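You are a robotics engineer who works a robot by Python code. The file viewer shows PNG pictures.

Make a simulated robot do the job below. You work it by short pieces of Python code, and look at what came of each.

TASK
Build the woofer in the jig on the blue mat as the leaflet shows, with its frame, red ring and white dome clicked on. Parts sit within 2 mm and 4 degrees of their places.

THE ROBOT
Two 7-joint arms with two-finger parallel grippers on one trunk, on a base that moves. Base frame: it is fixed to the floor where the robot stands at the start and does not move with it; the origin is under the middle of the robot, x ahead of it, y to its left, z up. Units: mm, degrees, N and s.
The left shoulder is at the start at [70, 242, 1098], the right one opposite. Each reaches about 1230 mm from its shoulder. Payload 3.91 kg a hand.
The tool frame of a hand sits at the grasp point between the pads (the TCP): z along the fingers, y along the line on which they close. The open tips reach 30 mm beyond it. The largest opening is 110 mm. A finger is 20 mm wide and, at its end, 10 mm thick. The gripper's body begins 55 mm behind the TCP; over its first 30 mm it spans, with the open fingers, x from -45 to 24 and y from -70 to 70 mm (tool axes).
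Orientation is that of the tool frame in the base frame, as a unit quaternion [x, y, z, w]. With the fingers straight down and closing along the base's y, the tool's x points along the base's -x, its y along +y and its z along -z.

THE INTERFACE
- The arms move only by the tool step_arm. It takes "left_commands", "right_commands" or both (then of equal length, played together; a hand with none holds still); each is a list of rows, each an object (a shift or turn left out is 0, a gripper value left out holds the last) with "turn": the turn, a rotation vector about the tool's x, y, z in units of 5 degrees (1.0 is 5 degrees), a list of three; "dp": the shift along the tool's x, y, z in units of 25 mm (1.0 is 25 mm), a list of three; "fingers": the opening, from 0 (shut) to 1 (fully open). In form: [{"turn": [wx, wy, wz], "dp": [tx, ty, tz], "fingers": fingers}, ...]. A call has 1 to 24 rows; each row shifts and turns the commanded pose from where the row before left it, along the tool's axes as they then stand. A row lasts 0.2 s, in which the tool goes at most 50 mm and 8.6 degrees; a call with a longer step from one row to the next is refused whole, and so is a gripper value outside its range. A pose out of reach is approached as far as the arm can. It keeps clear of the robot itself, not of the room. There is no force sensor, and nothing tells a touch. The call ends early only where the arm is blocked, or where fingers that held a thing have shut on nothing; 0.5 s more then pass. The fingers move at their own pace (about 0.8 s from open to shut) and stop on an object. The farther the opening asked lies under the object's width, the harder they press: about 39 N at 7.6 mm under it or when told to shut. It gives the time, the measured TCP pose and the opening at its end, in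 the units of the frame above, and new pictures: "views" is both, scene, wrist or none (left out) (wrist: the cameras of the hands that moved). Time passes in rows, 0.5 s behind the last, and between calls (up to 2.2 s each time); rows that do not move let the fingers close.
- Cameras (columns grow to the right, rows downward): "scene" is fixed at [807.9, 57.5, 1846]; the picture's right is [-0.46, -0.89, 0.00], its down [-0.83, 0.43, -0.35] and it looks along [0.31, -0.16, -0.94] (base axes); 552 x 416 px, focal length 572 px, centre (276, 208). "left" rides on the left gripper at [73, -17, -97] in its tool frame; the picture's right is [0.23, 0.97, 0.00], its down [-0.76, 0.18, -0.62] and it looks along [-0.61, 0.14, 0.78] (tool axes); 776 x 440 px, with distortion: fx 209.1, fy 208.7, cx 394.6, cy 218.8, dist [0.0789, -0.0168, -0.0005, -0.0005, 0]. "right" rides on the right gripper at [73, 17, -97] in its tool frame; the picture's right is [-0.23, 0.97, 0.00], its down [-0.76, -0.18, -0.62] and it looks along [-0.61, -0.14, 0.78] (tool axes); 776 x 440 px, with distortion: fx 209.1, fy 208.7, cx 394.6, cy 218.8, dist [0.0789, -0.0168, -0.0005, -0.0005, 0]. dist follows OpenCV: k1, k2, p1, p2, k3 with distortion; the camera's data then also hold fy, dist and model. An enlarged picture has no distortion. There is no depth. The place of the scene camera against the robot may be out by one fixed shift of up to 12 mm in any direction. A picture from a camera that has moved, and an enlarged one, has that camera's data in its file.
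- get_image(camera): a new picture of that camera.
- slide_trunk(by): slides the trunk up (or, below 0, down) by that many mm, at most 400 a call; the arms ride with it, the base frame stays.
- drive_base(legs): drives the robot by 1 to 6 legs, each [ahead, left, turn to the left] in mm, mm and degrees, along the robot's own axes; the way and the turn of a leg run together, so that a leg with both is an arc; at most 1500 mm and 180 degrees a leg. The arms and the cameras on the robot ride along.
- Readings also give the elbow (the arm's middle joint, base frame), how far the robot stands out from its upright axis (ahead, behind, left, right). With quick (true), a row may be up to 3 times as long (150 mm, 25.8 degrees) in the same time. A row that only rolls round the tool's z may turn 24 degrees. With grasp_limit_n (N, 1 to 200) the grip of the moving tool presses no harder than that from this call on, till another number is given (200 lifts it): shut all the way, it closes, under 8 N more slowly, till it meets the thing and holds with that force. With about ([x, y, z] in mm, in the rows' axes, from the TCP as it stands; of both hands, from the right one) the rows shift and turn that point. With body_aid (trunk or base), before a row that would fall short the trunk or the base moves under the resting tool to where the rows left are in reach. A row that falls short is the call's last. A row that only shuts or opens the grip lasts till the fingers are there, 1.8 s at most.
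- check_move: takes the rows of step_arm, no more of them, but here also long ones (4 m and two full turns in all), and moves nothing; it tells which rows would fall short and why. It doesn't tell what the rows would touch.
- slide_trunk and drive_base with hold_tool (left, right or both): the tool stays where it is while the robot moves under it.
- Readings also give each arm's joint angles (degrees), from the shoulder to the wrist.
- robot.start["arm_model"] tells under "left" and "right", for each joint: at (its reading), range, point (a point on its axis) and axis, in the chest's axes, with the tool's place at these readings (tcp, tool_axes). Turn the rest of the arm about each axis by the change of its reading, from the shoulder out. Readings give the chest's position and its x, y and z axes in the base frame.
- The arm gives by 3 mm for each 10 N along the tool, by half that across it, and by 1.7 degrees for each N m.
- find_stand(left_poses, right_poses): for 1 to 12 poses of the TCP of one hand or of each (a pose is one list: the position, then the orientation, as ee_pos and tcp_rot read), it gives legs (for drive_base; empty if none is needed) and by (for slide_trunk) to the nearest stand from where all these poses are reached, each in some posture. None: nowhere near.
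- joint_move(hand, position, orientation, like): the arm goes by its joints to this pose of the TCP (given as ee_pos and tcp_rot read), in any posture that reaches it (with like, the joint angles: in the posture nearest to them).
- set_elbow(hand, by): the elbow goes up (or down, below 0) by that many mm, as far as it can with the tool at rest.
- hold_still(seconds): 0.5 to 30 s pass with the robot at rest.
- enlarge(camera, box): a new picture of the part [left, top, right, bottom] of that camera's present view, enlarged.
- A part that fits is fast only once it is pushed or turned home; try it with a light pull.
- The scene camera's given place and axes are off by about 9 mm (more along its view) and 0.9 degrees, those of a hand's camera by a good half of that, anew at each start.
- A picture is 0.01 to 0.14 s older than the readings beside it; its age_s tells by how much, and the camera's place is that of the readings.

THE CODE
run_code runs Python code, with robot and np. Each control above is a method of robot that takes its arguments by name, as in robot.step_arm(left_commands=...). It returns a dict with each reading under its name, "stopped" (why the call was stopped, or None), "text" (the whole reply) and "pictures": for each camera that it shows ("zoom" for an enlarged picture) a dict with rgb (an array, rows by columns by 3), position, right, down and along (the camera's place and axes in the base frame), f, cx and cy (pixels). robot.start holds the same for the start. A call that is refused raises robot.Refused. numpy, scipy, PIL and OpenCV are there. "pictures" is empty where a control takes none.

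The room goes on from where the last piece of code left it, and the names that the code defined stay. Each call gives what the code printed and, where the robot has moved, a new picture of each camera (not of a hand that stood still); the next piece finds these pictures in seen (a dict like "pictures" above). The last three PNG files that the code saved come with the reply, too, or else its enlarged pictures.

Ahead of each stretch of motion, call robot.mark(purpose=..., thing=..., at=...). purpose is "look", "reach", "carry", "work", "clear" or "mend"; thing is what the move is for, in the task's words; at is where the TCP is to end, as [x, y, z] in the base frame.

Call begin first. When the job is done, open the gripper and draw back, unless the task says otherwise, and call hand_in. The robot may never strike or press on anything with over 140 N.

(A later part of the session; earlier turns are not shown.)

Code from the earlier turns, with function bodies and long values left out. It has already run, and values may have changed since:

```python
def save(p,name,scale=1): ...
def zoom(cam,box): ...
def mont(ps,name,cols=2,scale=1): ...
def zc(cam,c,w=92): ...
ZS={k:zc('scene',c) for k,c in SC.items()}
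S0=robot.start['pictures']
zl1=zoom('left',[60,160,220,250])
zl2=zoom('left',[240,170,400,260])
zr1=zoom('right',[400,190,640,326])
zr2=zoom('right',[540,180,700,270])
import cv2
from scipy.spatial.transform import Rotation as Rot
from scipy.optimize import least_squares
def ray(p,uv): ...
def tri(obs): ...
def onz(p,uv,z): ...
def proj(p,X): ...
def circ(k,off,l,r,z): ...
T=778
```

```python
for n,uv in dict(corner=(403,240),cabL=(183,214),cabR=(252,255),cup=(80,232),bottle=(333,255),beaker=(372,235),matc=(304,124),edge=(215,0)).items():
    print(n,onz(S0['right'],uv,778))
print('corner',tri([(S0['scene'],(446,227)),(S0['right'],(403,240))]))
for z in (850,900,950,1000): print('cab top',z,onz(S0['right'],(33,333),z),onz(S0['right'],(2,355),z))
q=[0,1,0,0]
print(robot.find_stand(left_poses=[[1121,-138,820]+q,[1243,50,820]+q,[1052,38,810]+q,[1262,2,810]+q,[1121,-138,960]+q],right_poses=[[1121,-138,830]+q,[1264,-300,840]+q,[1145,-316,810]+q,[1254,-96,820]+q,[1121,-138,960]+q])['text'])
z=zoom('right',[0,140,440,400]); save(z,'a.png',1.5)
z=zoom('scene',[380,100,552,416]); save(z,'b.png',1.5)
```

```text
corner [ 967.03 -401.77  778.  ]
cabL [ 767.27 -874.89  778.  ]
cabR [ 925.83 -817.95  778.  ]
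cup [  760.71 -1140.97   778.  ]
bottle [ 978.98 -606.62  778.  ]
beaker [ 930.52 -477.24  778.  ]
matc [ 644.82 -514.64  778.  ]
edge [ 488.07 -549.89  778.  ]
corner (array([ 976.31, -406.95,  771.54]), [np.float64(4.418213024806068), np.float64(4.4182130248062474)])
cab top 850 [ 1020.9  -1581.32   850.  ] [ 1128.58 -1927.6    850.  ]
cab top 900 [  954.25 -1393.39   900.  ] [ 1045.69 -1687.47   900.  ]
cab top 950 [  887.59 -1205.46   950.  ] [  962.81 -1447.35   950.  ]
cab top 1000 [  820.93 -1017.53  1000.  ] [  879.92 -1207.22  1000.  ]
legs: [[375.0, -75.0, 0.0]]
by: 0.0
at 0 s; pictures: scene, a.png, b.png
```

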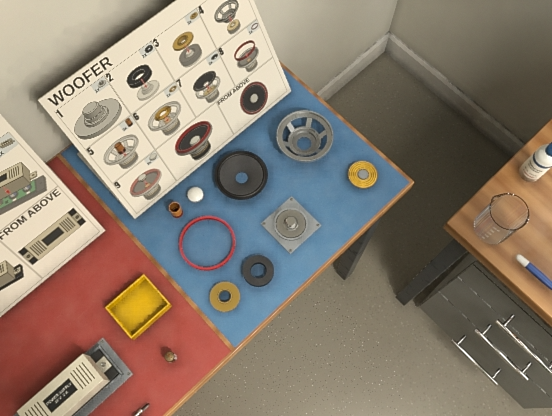

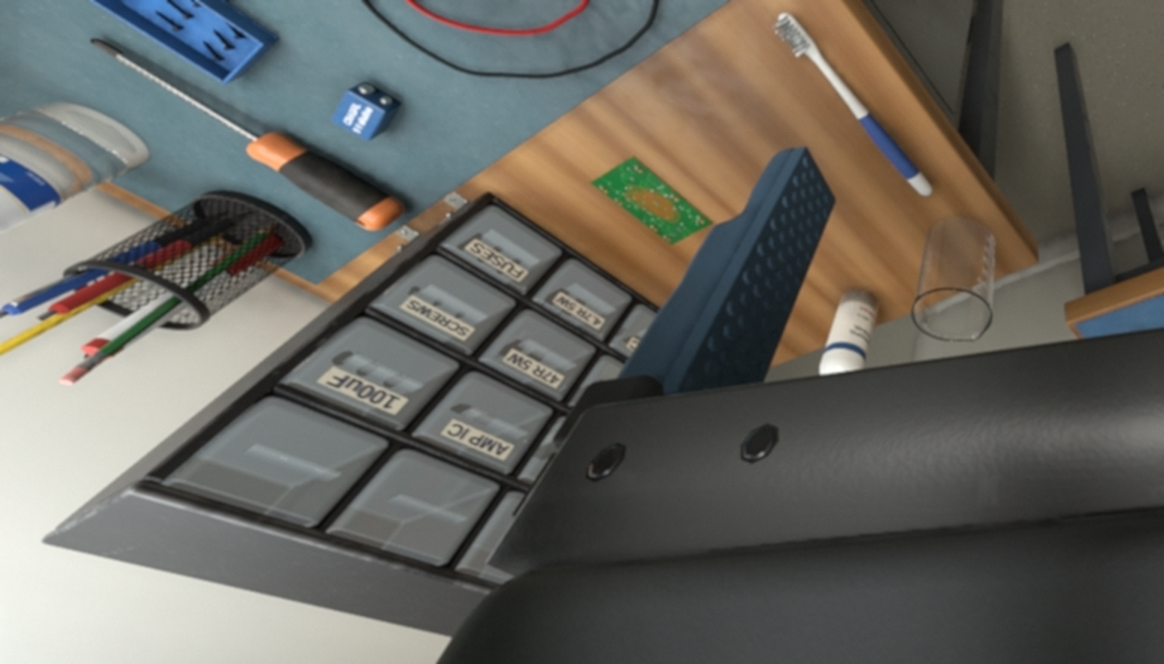

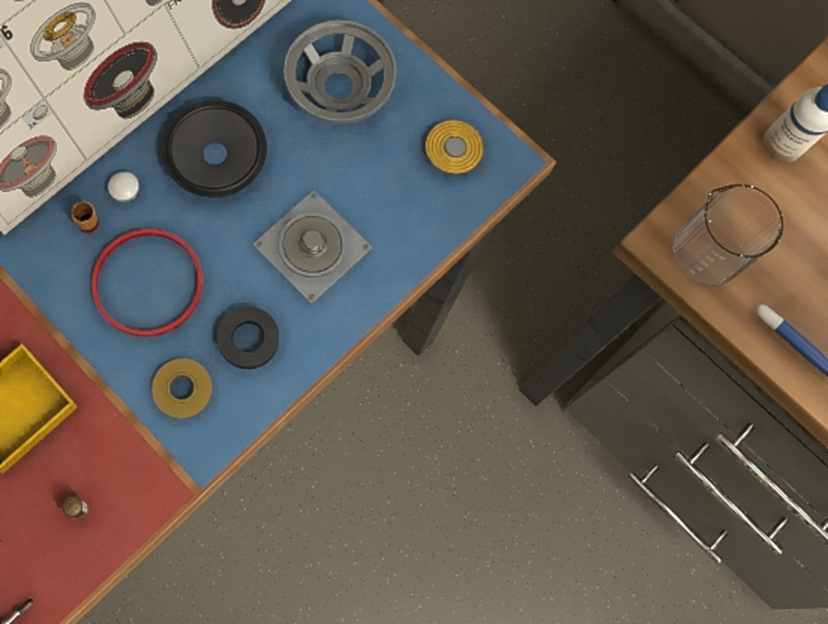

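```python
AM=robot.start['arm_model']
def fk(h,q):
    m=AM[h];R=np.eye(3);t=np.zeros(3);pts=[]
    for i in range(7):
        p=np.array(m['point'][i]);a=np.array(m['axis'][i]);a=a/np.linalg.norm(a)
        pts.append(R@p+t)
        Ri=Rot.from_rotvec(a*np.radians(q[i]-m['at'][i])).as_matrix()
        t=R@(p-Ri@p)+t;R=R@Ri
    return R@np.array(m['tcp'])+t,R@np.array(m['tool_axes']).T,np.array(pts)
def Rdown(yaw=0,pitch=0,roll=0):
    return Rot.from_euler('z',yaw,degrees=True).as_matrix()@np.diag([-1.,1,-1])@Rot.from_euler('y',pitch,degrees=True).as_matrix()@Rot.from_euler('x',roll,degrees=True).as_matrix()
def ik(h,P,R,chest,head=0,q0=None):
    C=Rot.from_euler('z',head,degrees=True).as_matrix()
    Pc=C.T@(np.array(P)-chest);Rc=C.T@R
    q0=np.array(AM[h]['at'] if q0 is None else q0,float);rg=np.array(AM[h]['range'])
    q0=np.clip(q0,rg[:,0]+1,rg[:,1]-1)
    def f(q):
        p,r,_=fk(h,q);return np.r_[p-Pc,200*Rot.from_matrix(r@Rc.T).as_rotvec(),0.01*(q-q0)]
    s=least_squares(f,q0,bounds=(rg[:,0],rg[:,1]))
    p,r,pts=fk(h,s.x)
    return s.x,np.linalg.norm(s.fun[:6]),C@pts[3]+chest
for ch in ([460,0,1098],[460,0,1180],[500,-30,1180]):
    print(ch)
    for h,P,y in [('left',[1121,-138,830],-20),('left',[1052,38,810],-20),('left',[1262,2,810],0),('left',[1264,-200,840],-20),('right',[1121,-138,830],20),('right',[1264,-300,840],20),('right',[1254,-96,820],20),('right',[1145,-316,810],20)]:
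        q_,e,el=ik(h,P,Rdown(y),np.array(ch));print(' ',h,P,np.round(q_),round(e,1),np.round(el))
# leaflet lean
bl=onz(S0['scene'],(135,218),778);br=onz(S0['scene'],(291,92),778);n=(br-bl)/np.linalg.norm(br-bl)
o,d=ray(S0['scene'],(38,99));tl=o+d*((bl-o)@n)/(d@n);print(bl,tl)
zf=[zoom('left',[200,130,340,250]),zoom('left',[430,170,590,290]),zoom('right',[220,180,380,300]),zoom('right',[440,150,600,270])]
mont(zf,'a.png')
```

```text
[460, 0, 1098]
  left [1121, -138, 830] [ 73.  15. -80. 102.  76. -98.  64.] 0.0 [1032.  350.  956.]
  left [1052, 38, 810] [ 68.  35. -78. 121.  75. -98.  63.] 0.0 [954. 525. 938.]
  left [1262, 2, 810] [ 73.  24. -77.  90.  75. -96.  64.] 0.0 [1009.  432.  961.]
  left [1264, -200, 840] [ 78.   5. -80.  75.  76. -95.  49.] 0.0 [1052.  252.  994.]
  right [1121, -138, 830] [  66.   43.  -70.  116. -104.  100. -131.] 0.0 [ 909. -584.  941.]
  right [1264, -300, 840] [  69.   48.  -68.   96. -103.   97. -155.] 0.0 [ 885. -623.  975.]
  right [1254, -96, 820] [  70.   33.  -72.   96. -106.   98. -141.] 0.0 [ 970. -504.  951.]
  right [1145, -316, 810] [  62.   58.  -67.  113. -103.   95. -149.] 0.0 [ 806. -683.  969.]
[460, 0, 1180]
  left [1121, -138, 830] [ 69.  15. -83.  99.  70. -94.  62.] 0.0 [1018.  351.  995.]
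  left [1052, 38, 810] [ 63.  35. -82. 118.  68. -94.  61.] 0.0 [938. 525. 982.]
  left [1262, 2, 810] [ 69.  24. -80.  88.  71. -91.  62.] 0.0 [ 998.  428. 1005.]
  left [1264, -200, 840] [ 73.   4. -83.  73.  73. -91.  48.] 0.0 [1042.  249. 1034.]
  right [1121, -138, 830] [  61.   43.  -73.  114. -110.   95. -133.] 0.0 [ 895. -583.  990.]
  right [1264, -300, 840] [  64.   48.  -71.   94. -106.   91. -156.] 0.0 [ 878. -619. 1028.]
  right [1254, -96, 820] [  66.   32.  -75.   93. -110.   93. -142.] 0.0 [ 959. -501.  998.]
  right [1145, -316, 810] [  58.   57.  -71.  110. -108.   88. -150.] 0.0 [ 800. -678. 1025.]
[500, -30, 1180]
  left [1121, -138, 830] [ 67.  19. -83. 107.  70. -95.  65.] 0.0 [1045.  356.  986.]
  left [1052, 38, 810] [ 62.  39. -82. 124.  67. -94.  63.] 0.0 [953. 528. 981.]
  left [1262, 2, 810] [ 67.  28. -79.  95.  70. -92.  65.] 0.0 [1018.  439.  999.]
  left [1264, -200, 840] [ 72.   9. -83.  83.  72. -92.  52.] 0.0 [1076.  264. 1023.]
  right [1121, -138, 830] [  60.   41.  -74.  118. -111.   96. -127.] 0.0 [ 939. -602.  979.]
  right [1264, -300, 840] [  63.   49.  -71.  101. -107.   92. -151.] 0.0 [ 910. -654. 1022.]
  right [1254, -96, 820] [  65.   32.  -75.   98. -111.   94. -137.] 0.0 [ 998. -526.  989.]
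  right [1145, -316, 810] [  57.   58.  -71.  116. -109.   89. -144.] 0.0 [ 836. -709. 1020.]
[1277.78  128.55  778.  ] [1457.53  177.93  998.9 ]
at 0 s; pictures: a.png
```

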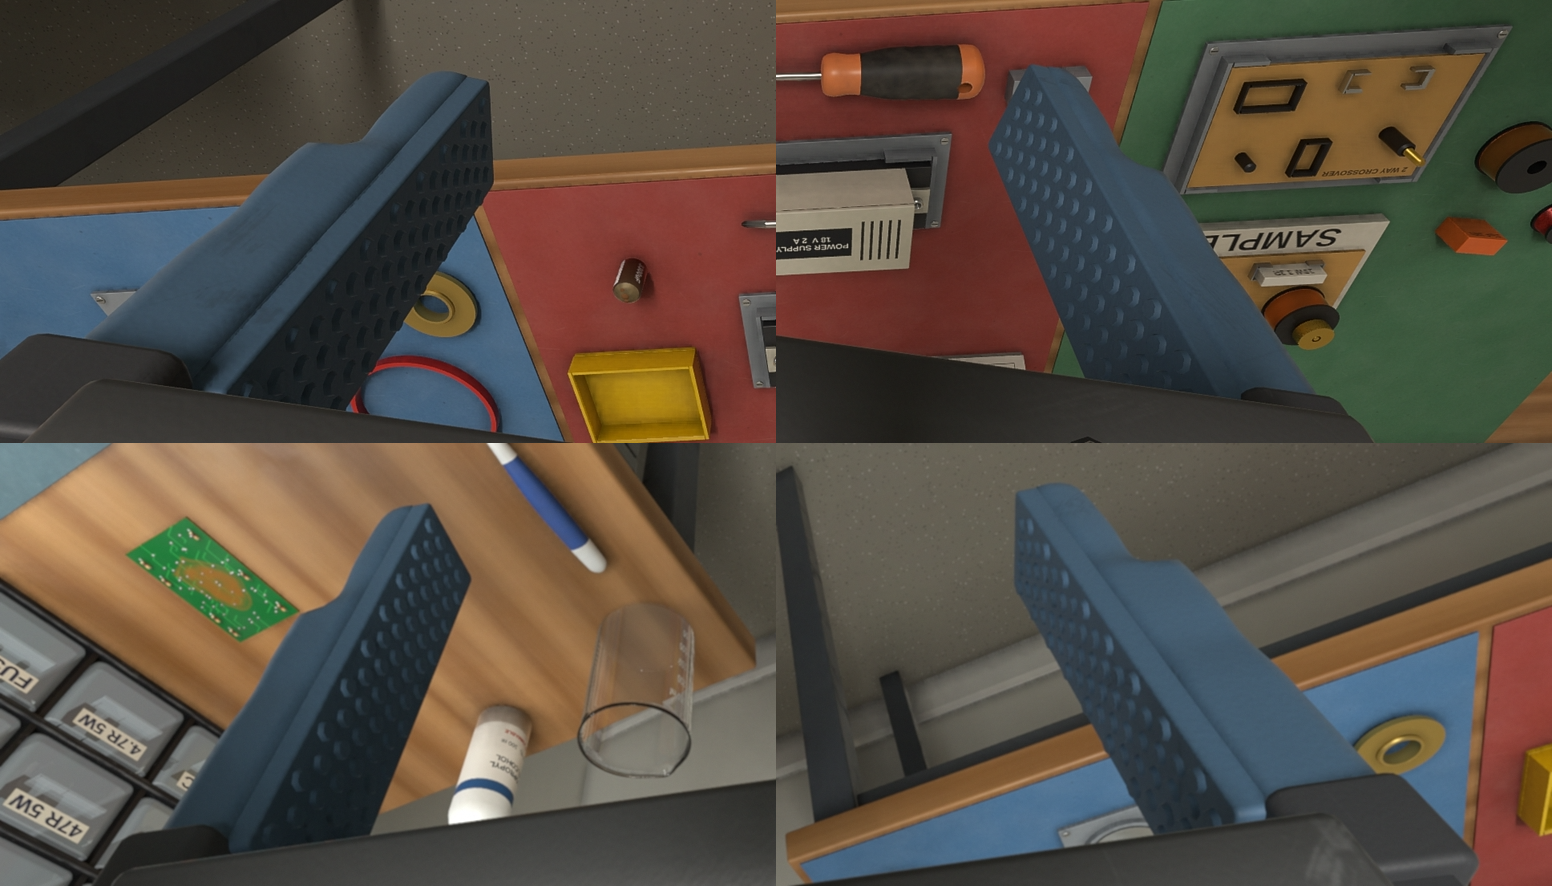

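```python
ZF0={'left':[zoom('left',[230,125,360,198.7]),zoom('left',[410,165,540,238.7])],'right':[zoom('right',[250,175,380,248.7]),zoom('right',[425,140,555,213.7])]}
robot.mark(purpose='reach',thing='magnet ring',at=[1182,250,1262])
r=robot.slide_trunk(by=140);print(r['text'])
r=robot.drive_base(legs=[[450,0,0]]);print(r['text'])
ST=r
```

```text
clock: 2.3
left_ee_pos: [731.9, 250.2, 1262.8]
left_tcp_rot: [0.0, 1.0, 0.001, -0.001]
left_width: 110.2
left_joint angles: [88.2, 47.5, -62.5, 105.9, 96.0, -115.3, 59.4]
left_elbow: [456.7, 618.6, 1238.5]
right_ee_pos: [652.1, -351.1, 1225.2]
right_tcp_rot: [0.0, 1.0, 0.001, -0.001]
right_width: 110.2
right_joint angles: [79.3, 61.1, -54.7, 116.8, -82.9, 115.2, -124.3]
right_elbow: [357.3, -701.4, 1203.5]
trunk travel left (down, up): [-683.0, 257.0]
robot x, y, heading: [-0.9, 1.9, -0.2]
stands out: [796.0, 270.0, 714.0, 798.0]
chest position: [11.5, 0.2, 1236.7]
chest axes: [[1.0, 0.0, -0.009], [0.0, 1.0, 0.0007], [0.009, -0.0007, 1.0]]
clock: 7.2
left_ee_pos: [1177.0, 253.5, 1262.8]
left_tcp_rot: [-0.001, 1.0, 0.001, -0.001]
left_width: 110.2
left_joint angles: [88.3, 47.5, -62.5, 106.0, 96.1, -115.4, 59.5]
left_elbow: [901.2, 623.6, 1241.8]
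right_ee_pos: [1100.1, -348.0, 1224.7]
right_tcp_rot: [-0.001, 1.0, 0.001, 0.0]
right_width: 110.2
right_joint angles: [79.3, 61.2, -54.6, 117.1, -82.8, 115.2, -124.2]
right_elbow: [804.8, -701.2, 1205.5]
trunk travel left (down, up): [-682.0, 258.0]
robot x, y, heading: [447.0, 3.6, -0.1]
stands out: [796.0, 270.0, 714.0, 799.0]
chest position: [459.8, 0.9, 1235.7]
chest axes: [[0.9999, 0.0042, -0.0099], [-0.0042, 1.0, 0.0008], [0.0099, -0.0007, 1.0]]
at 7 s; pictures: scene, right, left, 037_zoom.png, 038_zoom.png, 039_zoom.png
```

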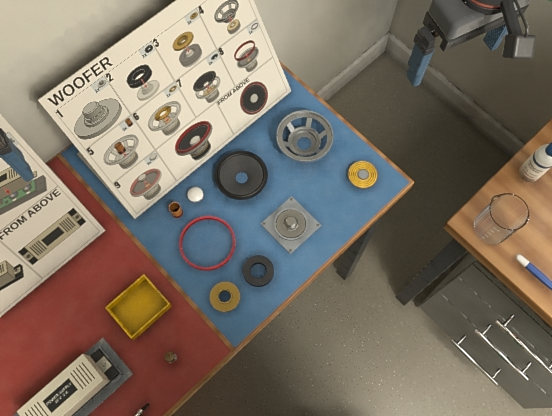

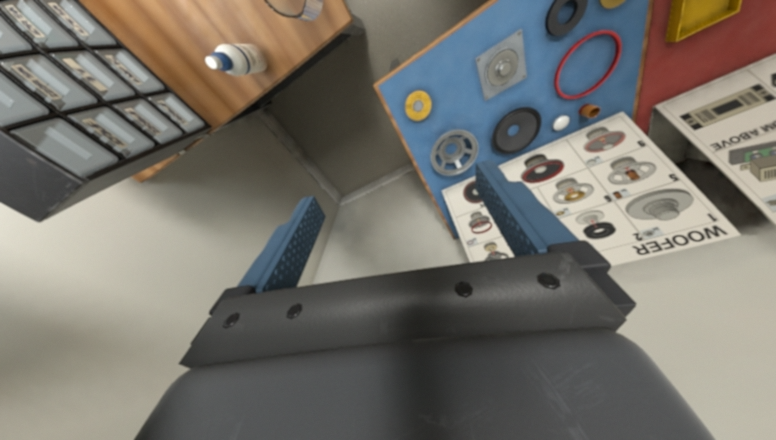

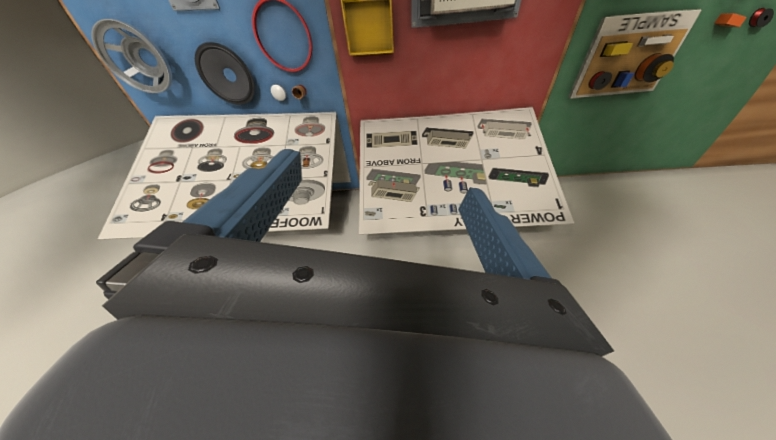

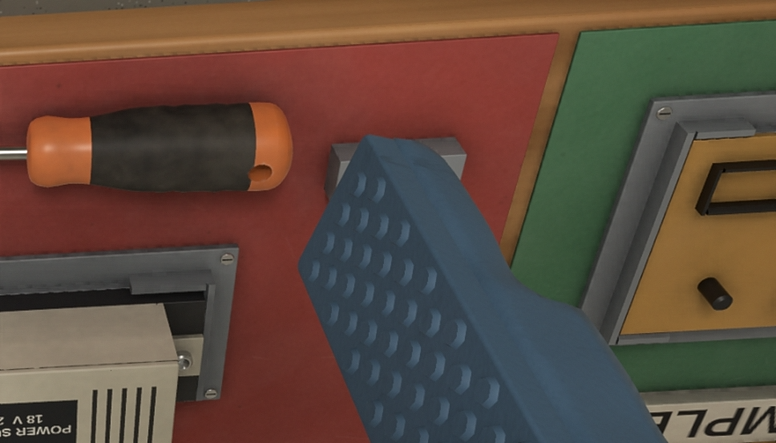

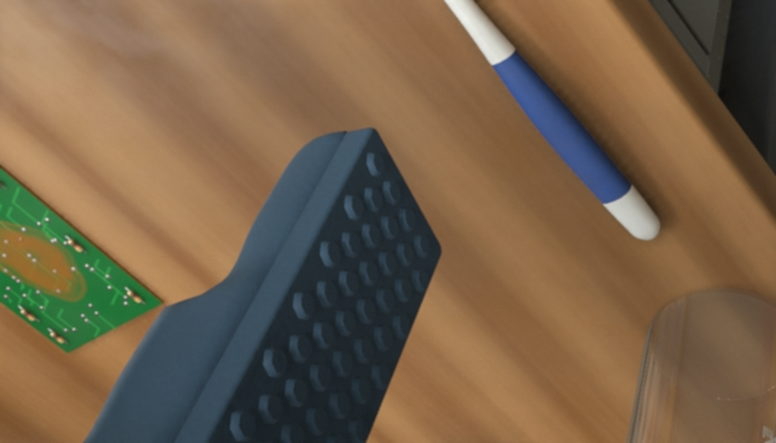

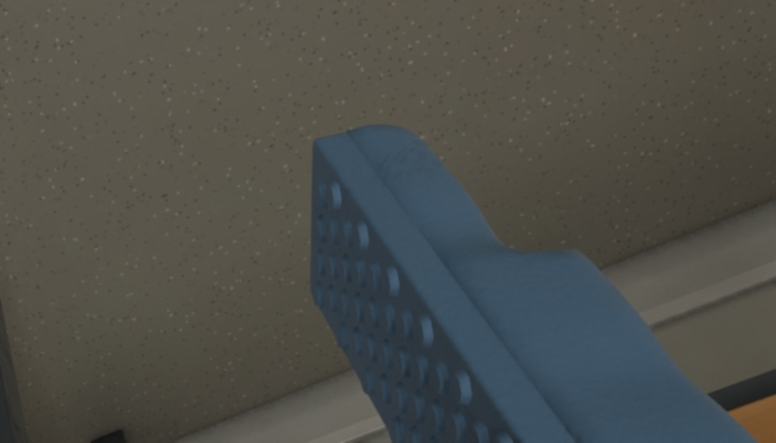

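```python
def pose(h,st=None):
    st=st or ST
    return np.array(st[h+'_ee_pos'],float),Rot.from_quat(st[h+'_tcp_rot']).as_matrix()
def camR(p):
    M=np.c_[p['right'],p['down'],p['along']];U,_,Vt=np.linalg.svd(M);return U@Vt
for h in ('left','right'):
    for st,p in ((robot.start,S0[h]),(ST,seen[h])):
        P,R=pose(h,st);print(h,R.T@(p['position']-P),np.round((R.T@camR(p)).T.ravel(),4).tolist(), st[h+'_tcp_rot'])
S1=dict(seen)
POS={'jig':[1121,-138,795],'magnet':[1066,-39,788],'plate':[1052,38,785],'frame':[1264,-246,800],'coil':[1245,50,795],'dome':[1262,2,788],'spider':[1145,-316,790],'cone':[1255,-96,792],'ring':[1161,24,785]}
def zat(cam,X,w=130,p=None):
    p=p or robot.get_image(camera=cam)['pictures'][cam]
    c=proj(p,X)[0]
    W,H=(552,416) if cam=='scene' else (776,440)
    h=w*H/W
    c=np.clip(c,[w/2,h/2],[W-w/2,H-h/2])
    return zoom(cam,[float(c[0]-w/2),float(c[1]-h/2),float(c[0]+w/2),float(c[1]+h/2)])
ZR1={k:zat('right',POS[k],p=S1['right']) for k in POS}
ZL1={k:zat('left',POS[k],w=150 if k=='frame' else 130,p=S1['left']) for k in ['frame','cone','coil','ring','jig']}
mont([ZL1[k] for k in ['frame','cone','coil','ring']],'a.png')
mont([ZR1[k] for k in ['jig','magnet','frame','coil','spider','cone']],'b.png')
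```

```text
left [ 73.   -15.4  -99.09] [0.2274, 0.9738, -0.0003, -0.7606, 0.1774, -0.6245, -0.6081, 0.1422, 0.781] [0.0, 1.0, 0.001, -0.001]
left [ 72.83 -15.56 -98.39] [0.2305, 0.9731, -0.0005, -0.7616, 0.1801, -0.6225, -0.6057, 0.1439, 0.7826] [-0.001, 1.0, 0.001, -0.001]
right [ 73.59  16.7  -95.65] [-0.2276, 0.9738, -0.0015, -0.761, -0.1788, -0.6236, -0.6075, -0.1407, 0.7818] [0.0, 1.0, 0.0, -0.001]
right [ 73.76  18.04 -98.36] [-0.2248, 0.9744, 0.002, -0.7628, -0.1747, -0.6225, -0.6063, -0.1415, 0.7826] [-0.001, 1.0, 0.001, 0.0]
at 7 s; pictures: a.png, b.png
```

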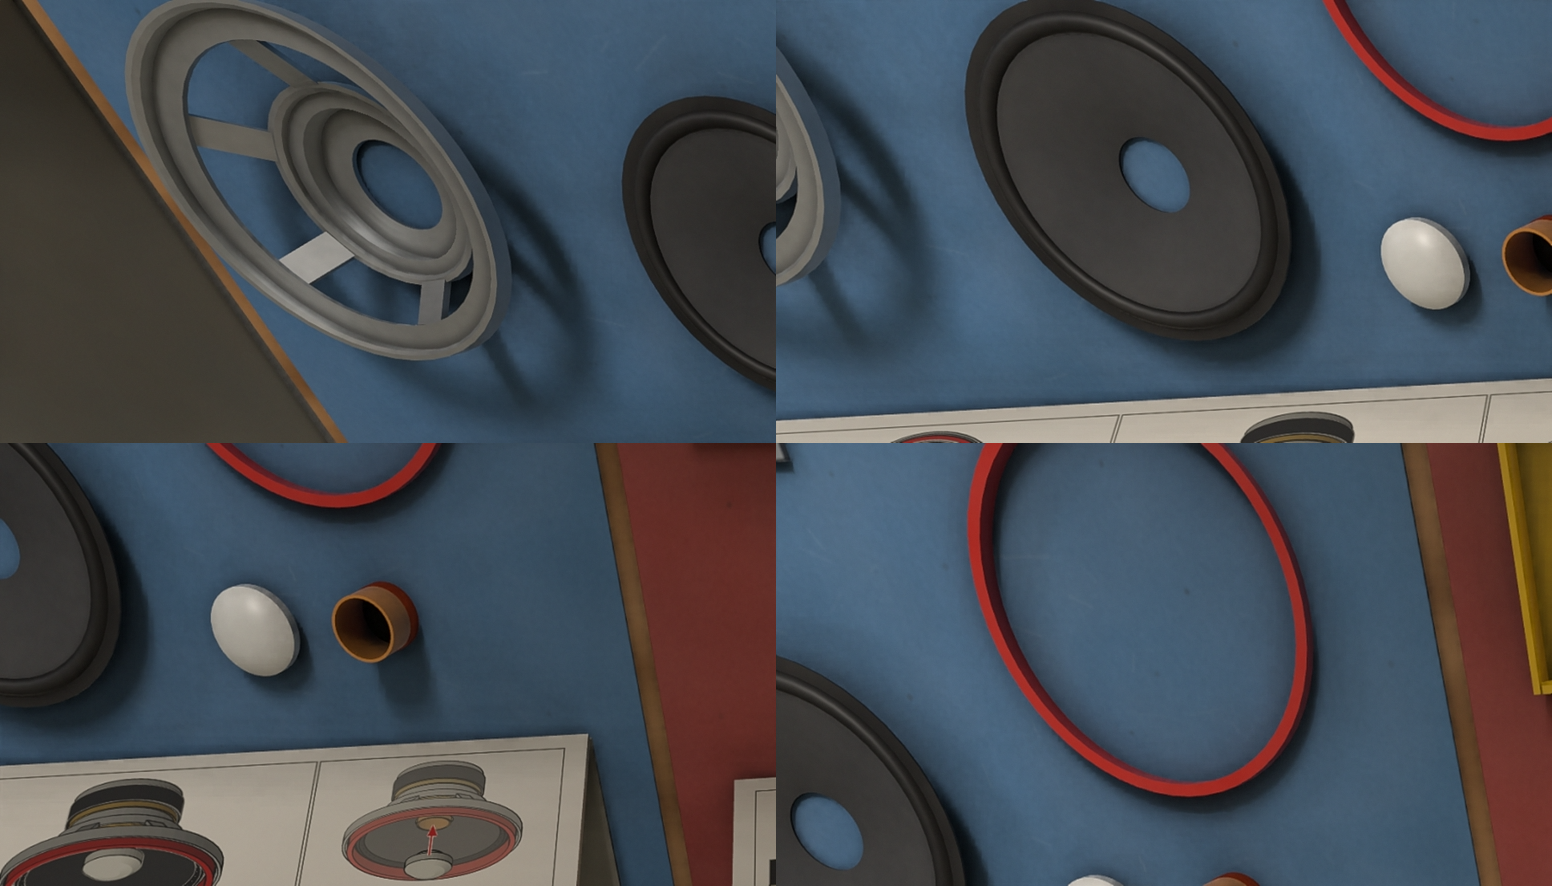

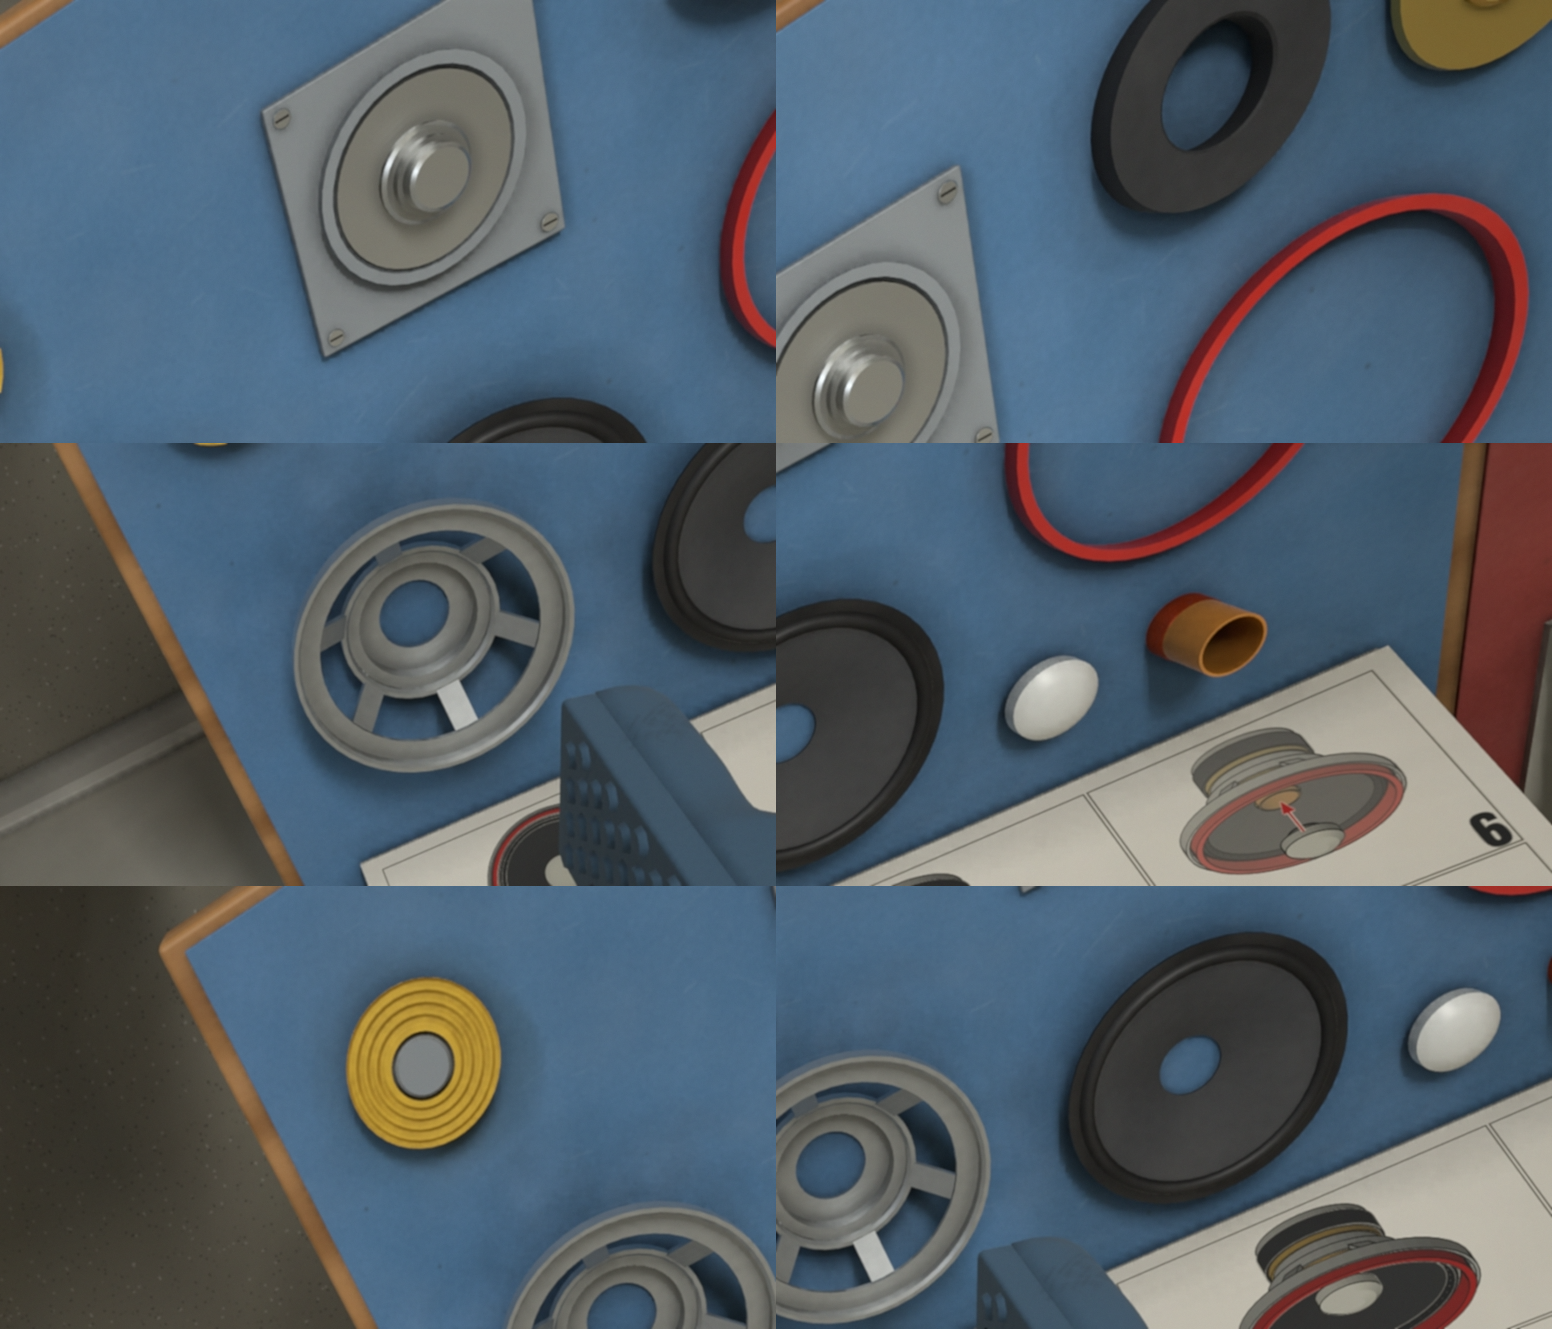

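```python
import time
t0=time.time()
VIEWS={}
def tiles(cam,x0=0,x1=776,y0=0,y1=280,w=150):
    h=w*440/776
    nx=max(1,int(np.ceil((x1-x0-w)/(w*0.9)))+1);ny=max(1,int(np.ceil((y1-y0-h)/(h*0.85)))+1)
    out=[]
    for y in np.linspace(y0,max(y0,y1-h),ny):
        for x in np.linspace(x0,max(x0,x1-w),nx):
            out.append(zoom(cam,[float(x),float(y),float(x+w),float(y+h)]))
    return out
def addview(name,cam,pics,st=None,full=None):
    v={'cam':cam,'pics':pics,'full':full}
    if cam!='scene':
        v['P'],v['R']=pose(cam,st);v['w']=(st or ST)[cam+'_width']
    VIEWS[name]=v;return v
addview('s','scene',list(ZS.values()),full=S0['scene'])
addview('l0','left',[zl1,zl2]+ZF0['left'],robot.start,S0['left'])
addview('r0','right',[zr1,zr2]+ZF0['right'],robot.start,S0['right'])
ZF1=[zoom('left',[230,125,360,198.7]),zoom('left',[410,165,540,238.7])]
print(time.time()-t0)
addview('l1','left',list(ZL1.values())+ZF1,ST,S1['left'])
addview('r1','right',list(ZR1.values()),ST,S1['right'])
mont([ZF0['left'][0],ZF1[1],ZL1['jig'],ZF1[0]],'a.png')
g=robot.get_image(camera='left');print(g.keys(),g['text'],g['pictures']['left']['position'],S1['left']['position'])
```

```text
1.058032512664795
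dict_keys(['stopped', 'text', 'taken', 'pictures']) taken [1104.4  237.6 1361.3] [1104.4  237.6 1361.3]
at 7 s; pictures: a.png
```

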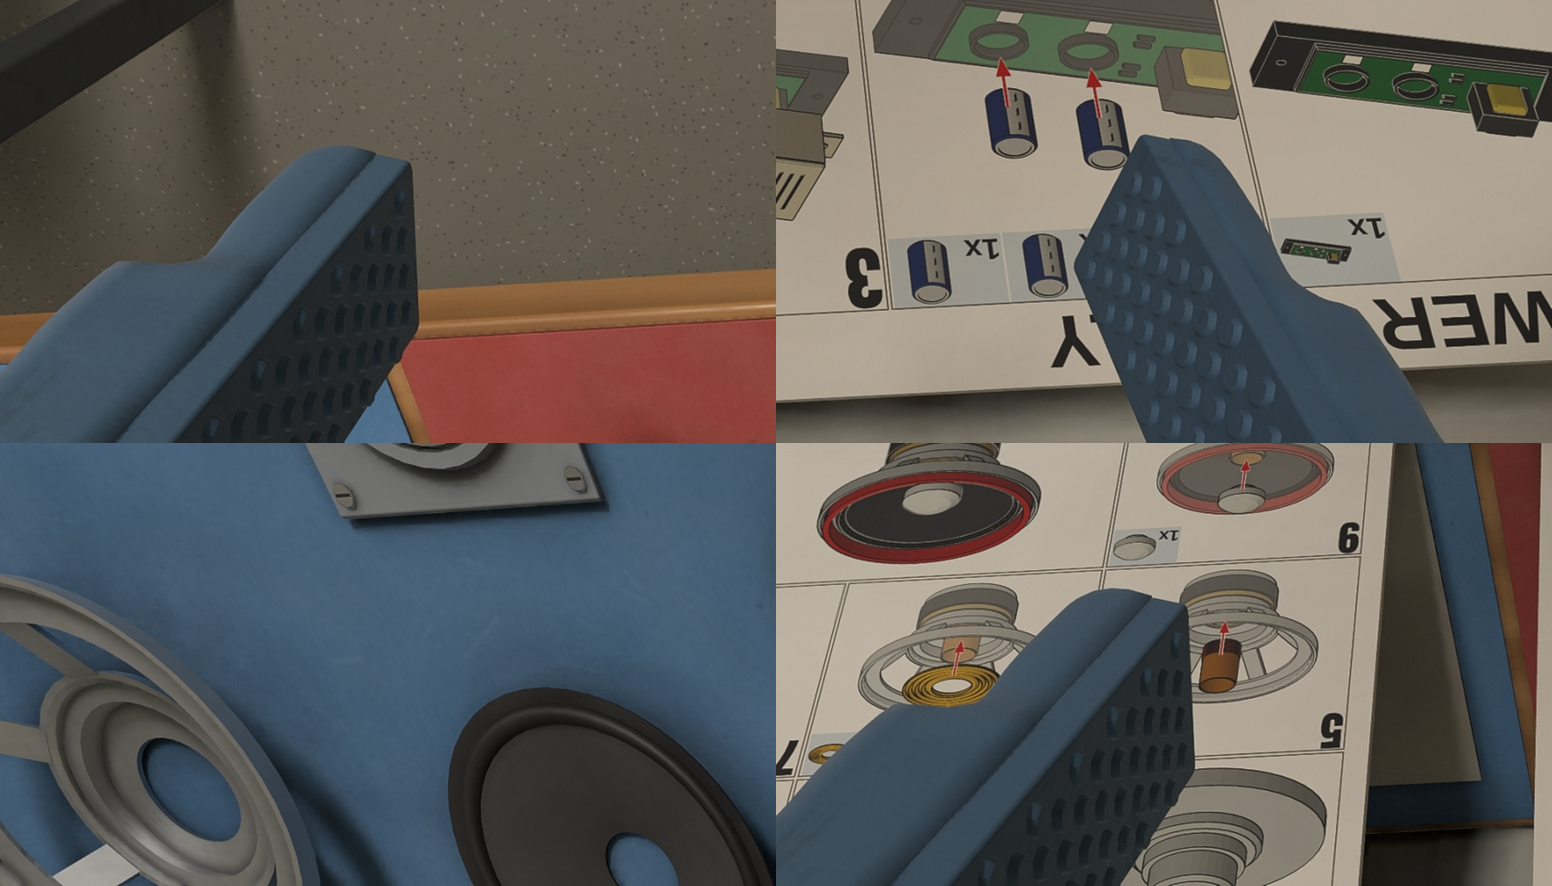

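```python
def orth(M):
    U,_,Vt=np.linalg.svd(M);return U@Vt
HE0={'left':(np.array([73.,-17,-97]),orth(np.array([[0.2278,0.9737,0],[-0.7615,0.178,-0.6233],[-0.607,0.142,0.782]]).T)),
     'right':(np.array([73.,17,-97]),orth(np.array([[-0.2278,0.9737,0],[-0.7615,-0.178,-0.6233],[-0.607,-0.142,0.782]]).T)),
     'scene':(np.array(S0['scene']['position']),camR(S0['scene']))}
X={}   # parameter blocks
PRI={} # priors: (mean,sigma)
def setp(k,v,s=None):
    X[k]=np.array(v,float)
    if s is not None: PRI[k]=(np.array(v,float),np.ones(len(v))*np.array(s,float))
for c in ('left','right'): setp('he_'+c,np.zeros(6),[3,3,3,.4,.4,.4])
setp('he_scene',np.zeros(6),[8,8,8,.7,.7,.7])
def rv(v): return Rot.from_rotvec(np.radians(v)).as_matrix()
def toolpose(vn,X=X):
    v=VIEWS[vn];d=X.get('v_'+vn,np.zeros(6));return v['P']+d[:3],rv(d[3:])@v['R']
def handeye(c,X=X):
    t,R=HE0[c];d=X['he_'+c];return t+d[:3],rv(d[3:])@R
def campose(vn,X=X):
    v=VIEWS[vn];t,R=handeye(v['cam'],X)
    if v['cam']=='scene': return t,R
    P,Rt=toolpose(vn,X);return P+Rt@t,Rt@R
def nrm(p,uv): return np.array([(uv[0]-p['cx'])/p['f'],(uv[1]-p['cy'])/p['f']])
def pn(cp,W):
    c=(np.atleast_2d(W)-cp[0])@cp[1];return c[:,:2]/c[:,2:]
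PO=[] # (view,point,xy,sigma)
def po(vn,name,p,uv,s=1.0): PO.append((vn,name,nrm(p,uv),s/p['f']))
FO=[] # finger corners (cam, sx, sy, halfwidth, xy)
for (c,i,sy,near,far) in [('left',0,-1,(412,162),(419,335)),('left',1,1,(368,134),(298,264)),('right',0,-1,(374,127),(442,251)),('right',1,1,(314,140),(310,298))]:
    FO.append((c,1,sy,55.1,nrm(ZF0[c][i],near)));FO.append((c,-1,sy,55.1,nrm(ZF0[c][i],far)))
for c,sx,sy,hw,xy in FO:
    t,R=handeye(c);d=R@np.r_[xy,1];print(c,sx,sy,t+d*(30-t[2])/d[2])
```

```text
left 1 -1 [ 12.15 -61.46  30.  ]
left -1 -1 [ -8.29 -61.48  30.  ]
left 1 1 [13.3  50.28 30.  ]
left -1 1 [-5.72 50.02 30.  ]
right 1 -1 [  7.48 -56.75  30.  ]
right -1 -1 [-11.74 -56.85  30.  ]
right 1 1 [ 6.55 54.3  30.  ]
right -1 1 [-13.22  53.94  30.  ]
at 7 s; pictures: none, as the robot has not moved
```

```python
PO.clear()
def s14(u,v,ox=0,oy=0): return ((u-ox)/1.4,(v-oy)/1.4)
for n,uv in dict(sFR=(398,98),sNR=(620,315),sNL=(388,527),sFL=(168,303)).items(): po('s',n,ZS['jig'],s14(*uv))
po('r1','sNR',ZR1['jig'],(281,119));po('r1','sFR',ZR1['jig'],(336,338));po('r1','sFL',ZR1['jig'],(549,222));po('r1','sNL',ZR1['magnet'],(171,192))
po('l1','sFR',ZL1['jig'],(344,53));po('l1','sFL',ZL1['jig'],(575,36));po('l0','sNR',zl1,(594,252));po('r0','sNR',zr1,(311,217))
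po('s','coneh',ZS['cone'],s14(391,896,0,582),2);po('l1','coneh',ZL1['cone'],(378,175),2);po('r1','coneh',ZR1['cone'],(414,179),2)
po('s','frameh',ZS['frame'],s14(1160,935,773,582),2);po('l1','frameh',ZL1['frame'],(398,184),2);po('r1','frameh',ZR1['frame'],(414,170),2)
po('s','coilt',ZS['coil'],s14(383,278),2);po('l1','coilt',ZL1['coil'],(363,183),2);po('r1','coilt',ZR1['coil'],(457,202),2)
po('s','spi',ZS['spider'],s14(1168,294,773),2);po('l0','spi',zl1,(328,296),2);po('r1','spi',ZR1['spider'],(424,177),2)
po('s','pla',ZS['plate'],s14(394,876,0,582),2);po('l0','pla',zl2,(213,213),3);po('r0','pla',zr2,(252,265),2)
po('l0','mc',zl1,(105,164),2);po('r1','mc',ZR1['spider'],(184,68),2)
for n in set(o[1] for o in PO):
    o=[o for o in PO if o[1]==n][0];cp=campose(o[0]);d=cp[1]@np.r_[o[2],1];setp('p_'+n,cp[0]+d*(785-cp[0][2])/d[2])
for vn in ('l0','r0'): setp('v_'+vn,np.zeros(6),[2,2,1,.15,.15,.2])
for vn in ('l1','r1'): setp('v_'+vn,np.zeros(6),[.7,.7,.7,.12,.12,.12])
setp('fing',[9.8,0.6,29.8],[.3,.4,.4])
CO=[] # circle observations (view,part,circle,xy array,sigma)
def circ_res(cp,c,r,xy,nz=None):
    d=np.c_[xy,np.ones(len(xy))]@cp[1].T
    nz=np.array([0,0,1.]) if nz is None else nz
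    W=cp[0]+d*(((c-cp[0])@nz)/(d@nz))[:,None]
    e=W-c;e/=np.linalg.norm(e,axis=1)[:,None]
    Q=c+r*e;tg=np.cross(nz,e)
    a=pn(cp,Q);b=pn(cp,Q+0.01*tg)-a;b/=np.linalg.norm(b,axis=1)[:,None]
    return (xy-a)[:,0]*b[:,1]-(xy-a)[:,1]*b[:,0]
def resid(X,keys,split=False,views=None):
    out=[];cps={}
    def CP(vn):
        if vn not in cps: cps[vn]=campose(vn,X)
        return cps[vn]
    for vn,n,xy,s in PO:
        if views is None or vn in views: out.append((('P',vn,n),(pn(CP(vn),X['p_'+n])[0]-xy)/s))
    for c,sx,sy,hw,xy in FO:
        f=X['fing'];out.append((('F',c,sx,sy),(pn(handeye(c,X),[sx*f[0],sy*(hw+f[1]),f[2]])[0]-xy)/(2/1300)))
    for vn,pt,cn,xy,s in CO:
        if views is None or vn in views:
            r,z=X['c_'+pt+'_'+cn];out.append((('C',vn,pt,cn),circ_res(CP(vn),np.r_[X['xy_'+pt],z],r,xy)/s))
    for k in keys:
        if k in PRI: out.append((('pri',k),(X[k]-PRI[k][0])/PRI[k][1]))
    return out if split else np.concatenate([o[1] for o in out])
SD={}
def solve(keys=None,views=None):
    keys=keys or list(X);sz=np.cumsum([0]+[len(X[k]) for k in keys])
    def un(x):
        Y=dict(X)
        for i,k in enumerate(keys): Y[k]=x[sz[i]:sz[i+1]]
        return Y
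    x=np.concatenate([X[k] for k in keys])
    for it in range(8):
        f0=resid(un(x),keys,views=views);J=np.zeros((len(f0),len(x)))
        for j in range(len(x)):
            y=x.copy();y[j]+=1e-4;J[:,j]=(resid(un(y),keys,views=views)-f0)/1e-4
        w=1/np.sqrt(1+(f0/2)**2);H=(J*w[:,None]).T@J+1e-4*np.eye(len(x))
        dx=-np.linalg.solve(H,J.T@(w*f0));x=x+dx
        if np.abs(dx).max()<0.02: break
    X.update(un(x));sd=np.sqrt(np.diag(np.linalg.inv(H)))
    for i,k in enumerate(keys): SD[k]=sd[sz[i]:sz[i+1]]
    return np.sqrt(np.mean(f0**2))
print(solve())
for k in X: print(k,X[k],SD[k])
for n,r_ in resid(X,list(X),True):
    if np.abs(r_).max()>1.5: print(n,r_)
```

```text
0.474672172414279
he_left [-2.75  2.79  0.75 -1.19 -0.16  0.2 ] [0.71 0.62 0.94 0.2  0.24 0.13]
he_right [ 3.63  1.45 -0.37  0.24 -0.21 -0.44] [0.77 0.78 0.95 0.24 0.25 0.15]
he_scene [ -0.27   1.51 -11.19   0.42   0.47   0.25] [6.   5.93 3.87 0.32 0.34 0.18]
p_sFR [1156.45 -151.37  780.4 ] [2.05 1.78 2.99]
p_coneh [1243.75  -84.39  777.53] [2.19 1.9  3.34]
p_sFL [1135.71  -80.15  780.37] [2.02 1.76 2.9 ]
p_sNL [1064.54 -100.53  780.17] [1.98 1.73 2.79]
p_pla [1040.46   48.93  784.12] [2.05 1.79 3.26]
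p_frameh [1253.04 -231.89  778.45] [2.29 2.   3.54]
p_coilt [1234.71   61.01  806.74] [2.15 1.76 3.4 ]
p_spi [1134.76 -301.23  787.85] [2.   1.85 3.47]
p_sNR [1085.24 -172.    779.82] [1.95 1.71 2.77]
p_mc [1082.48 -381.86  771.93] [2.04 2.08 3.86]
v_l0 [-0.49  0.11  0.   -0.01  0.01 -0.06] [1.77 1.6  0.96 0.13 0.14 0.15]
v_r0 [ 0.76 -0.26  0.27  0.02 -0.07 -0.04] [1.79 1.58 0.97 0.14 0.14 0.16]
v_l1 [ 0.08  0.1  -0.02  0.03 -0.02  0.01] [0.68 0.68 0.69 0.11 0.11 0.11]
v_r1 [-0.11 -0.09 -0.04 -0.02  0.02  0.01] [0.68 0.68 0.68 0.11 0.11 0.11]
fing [ 9.85  0.61 29.77] [0.11 0.35 0.39]
('pri', 'he_left') [-0.92  0.93  0.25 -2.98 -0.4   0.51]
at 7 s; pictures: none, as the robot has not moved
```

```python
from scipy.spatial.transform import Slerp
def sc_on(k,uv,z):
    cp=campose('s');d=cp[1]@np.r_[nrm(ZS[k],uv),1];return cp[0]+d*(z-cp[0][2])/d[2]
print('magnet',sc_on('magnet',s14(1170,295,773),787),'ring',sc_on('ring',s14(1161,872,773,582),784),'dome',sc_on('coil',s14(556,167),785))
CMD={h:pose(h) for h in ('left','right')}
def polyline(pts,blend=25):
    pts=[np.array(p,float) for p in pts];out=[pts[0]]
    for i in range(1,len(pts)-1):
        a,b,c=pts[i-1:i+2];la=np.linalg.norm(a-b);lc=np.linalg.norm(c-b)
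        p0=b+(a-b)*min(blend/max(la,1e-6),.5);p2=b+(c-b)*min(blend/max(lc,1e-6),.5)
        for t in np.linspace(0,1,9): out.append((1-t)**2*p0+2*t*(1-t)*b+t*t*p2)
    out.append(pts[-1]);return np.array(out)
def nrows(h,way,R=None,v=35,start=None):
    P0,R0=start or CMD[h];R=R0 if R is None else R
    L=np.linalg.norm(np.diff(polyline([P0]+list(way)),axis=0),axis=1).sum()
    a=np.degrees(Rot.from_matrix(R0.T@R).magnitude())
    return int(max(1,np.ceil(max(L/v,a/6.0))+(1 if L>v else 0)))
def plan(h,way,R=None,w=None,v=35,n=None,start=None,wat=0.0,rspan=(0,1),blend=25):
    P0,R0=start or CMD[h];R=R0 if R is None else R
    n=n or nrows(h,way,R,v,start)
    pl=polyline([P0]+list(way),blend);s=np.r_[0,np.cumsum(np.linalg.norm(np.diff(pl,axis=0),axis=1))]
    wt=np.ones(n)
    if n>=3: wt[0]=.55;wt[-1]=.45
    if n>=6: wt[-1]=.35;wt[-2]=.75
    u=np.cumsum(wt)/wt.sum();sl=Slerp([0,1],Rot.from_matrix([R0,R]))
    rows=[];Pp,Rp=P0,R0
    for ui in u:
        Pi=np.array([np.interp(ui*s[-1],s,pl[:,j]) for j in range(3)]);Ri=sl(float(np.clip((ui-rspan[0])/(rspan[1]-rspan[0]),0,1))).as_matrix()
        row={'dp':(Rp.T@(Pi-Pp)/25).tolist(),'turn':(np.degrees(Rot.from_matrix(Rp.T@Ri).as_rotvec())/5).tolist()}
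        if w is not None and ui>=wat: row['fingers']=float(np.clip(w/110,0,1))
        rows.append(row);Pp,Rp=Pi,Ri
    return rows,(Pp,Rp)
def run(left=None,right=None,**kw):
    global ST
    a={};n=max(len(x[0]) for x in (left,right) if x)
    for h,x in (('left',left),('right',right)):
        if x: a[h+'_commands']=x[0]+[{'dp':[0,0,0]}]*(n-len(x[0]))
    r=robot.step_arm(**a,**kw);ST={**ST,**r}
    for h,x in (('left',left),('right',right)):
        if x:
            CMD[h]=x[1];P,R=pose(h)
            print(h,'t',r['clock'],'pos',P,'err',P-x[1][0],'rot err',np.degrees(Rot.from_matrix(R@x[1][1].T).as_rotvec()),'w',ST[h+'_width'],'elbow',ST[h+'_elbow'],'q',ST[h+'_joint angles'])
    if r['stopped']: print('STOPPED',r['stopped'])
    return r
def cat(*ps): return sum([p[0] for p in ps],[]),ps[-1][1]
def fing(h,w,start=None): return [{'fingers':float(np.clip(w/110,0,1))}],start or CMD[h]
pl_=plan('left',[[1060,-15,930],[1055,-27.5,868]],Rdown(-30),w=80,v=38)
pr_=plan('right',[[1150,-385,855]],Rdown(35),w=30,n=len(pl_[0]))
print(len(pl_[0]),robot.check_move(left_commands=pl_[0],right_commands=pr_[0])['text'])
ch=np.array(ST['chest position'])
for h,P,y in [('left',[1055,-27,810],-30),('left',[1110,-126,830],-30),('left',[1110,-126,830],-90),('right',[1150,-385,855],35),('right',[1285,-278,830],35),('right',[1142,-172,860],35)]:
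    q_,e,el=ik(h,P,Rdown(y),ch);print(' ',h,P,np.round(q_),round(e,1),np.round(el))
save(zoom('scene',[390,0,552,122]),'a.png',1.5)
```

```text
magnet [1055.37  -27.74  787.  ] ring [1149.36   34.74  784.  ] dome [1250.83   13.66  785.  ]
15 every row is in reach
  left [1055, -27, 810] [ 62.  28. -86. 112.  64. -90.  53.] 0.0 [ 961.  465. 1013.]
  left [1110, -126, 830] [ 66.  17. -86.  99.  67. -91.  52.] 0.0 [1006.  364. 1028.]
  left [1110, -126, 830] [ 70.  17. -91.  99.  71. -87.  -7.] 0.0 [1018.  364. 1060.]
  right [1150, -385, 855] [  58.   62.  -71.  108. -107.   85. -171.] 0.0 [ 767. -703. 1098.]
  right [1285, -278, 830] [  64.   44.  -76.   89. -108.   86. -172.] 0.0 [ 897. -591. 1068.]
  right [1142, -172, 860] [  61.   45.  -75.  111. -111.   91. -152.] 0.0 [ 881. -599. 1051.]
at 7 s; pictures: scene, a.png
```

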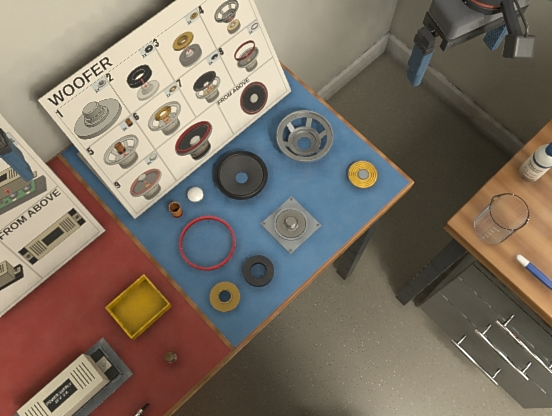

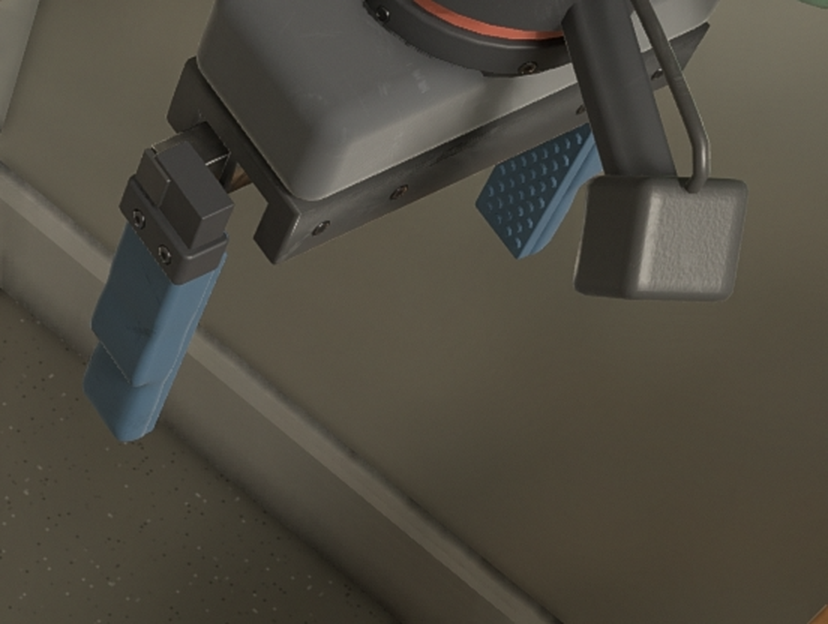

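```python
pl_=plan('left',[[1060,-15,930],[1055.4,-27.7,860]],Rdown(-30),w=78,v=38)
pr_=plan('right',[[1080,-372,850]],Rdown(12),w=24,n=len(pl_[0]))
robot.mark(purpose='reach',thing='magnet ring',at=[1055,-28,807])
r=run(pl_,pr_)
print(r['chest position'],r['trunk travel left (down, up)'])
```

```text
left t 11.3 pos [1056.1  -24.3  862.6] err [0.7 3.4 2.6] rot err [-0.17 -0.19 -0.02] w 77.9 elbow [990.3, 472.8, 1105.4] q [75.1, 28.8, -94.1, 115.4, 72.7, -85.3, 57.6]
right t 11.3 pos [1081.2 -371.3  854.1] err [1.2 0.7 4.1] rot err [-0.11 -0.01  0.06] w 23.7 elbow [734.2, -725.1, 1134.8] q [62.7, 67.9, -79.5, 118.3, -106.5, 81.7, -141.1]
[457.3, -2.9, 1236.1] [-682.0, 258.0]
at 11 s; pictures: scene, right, left
```

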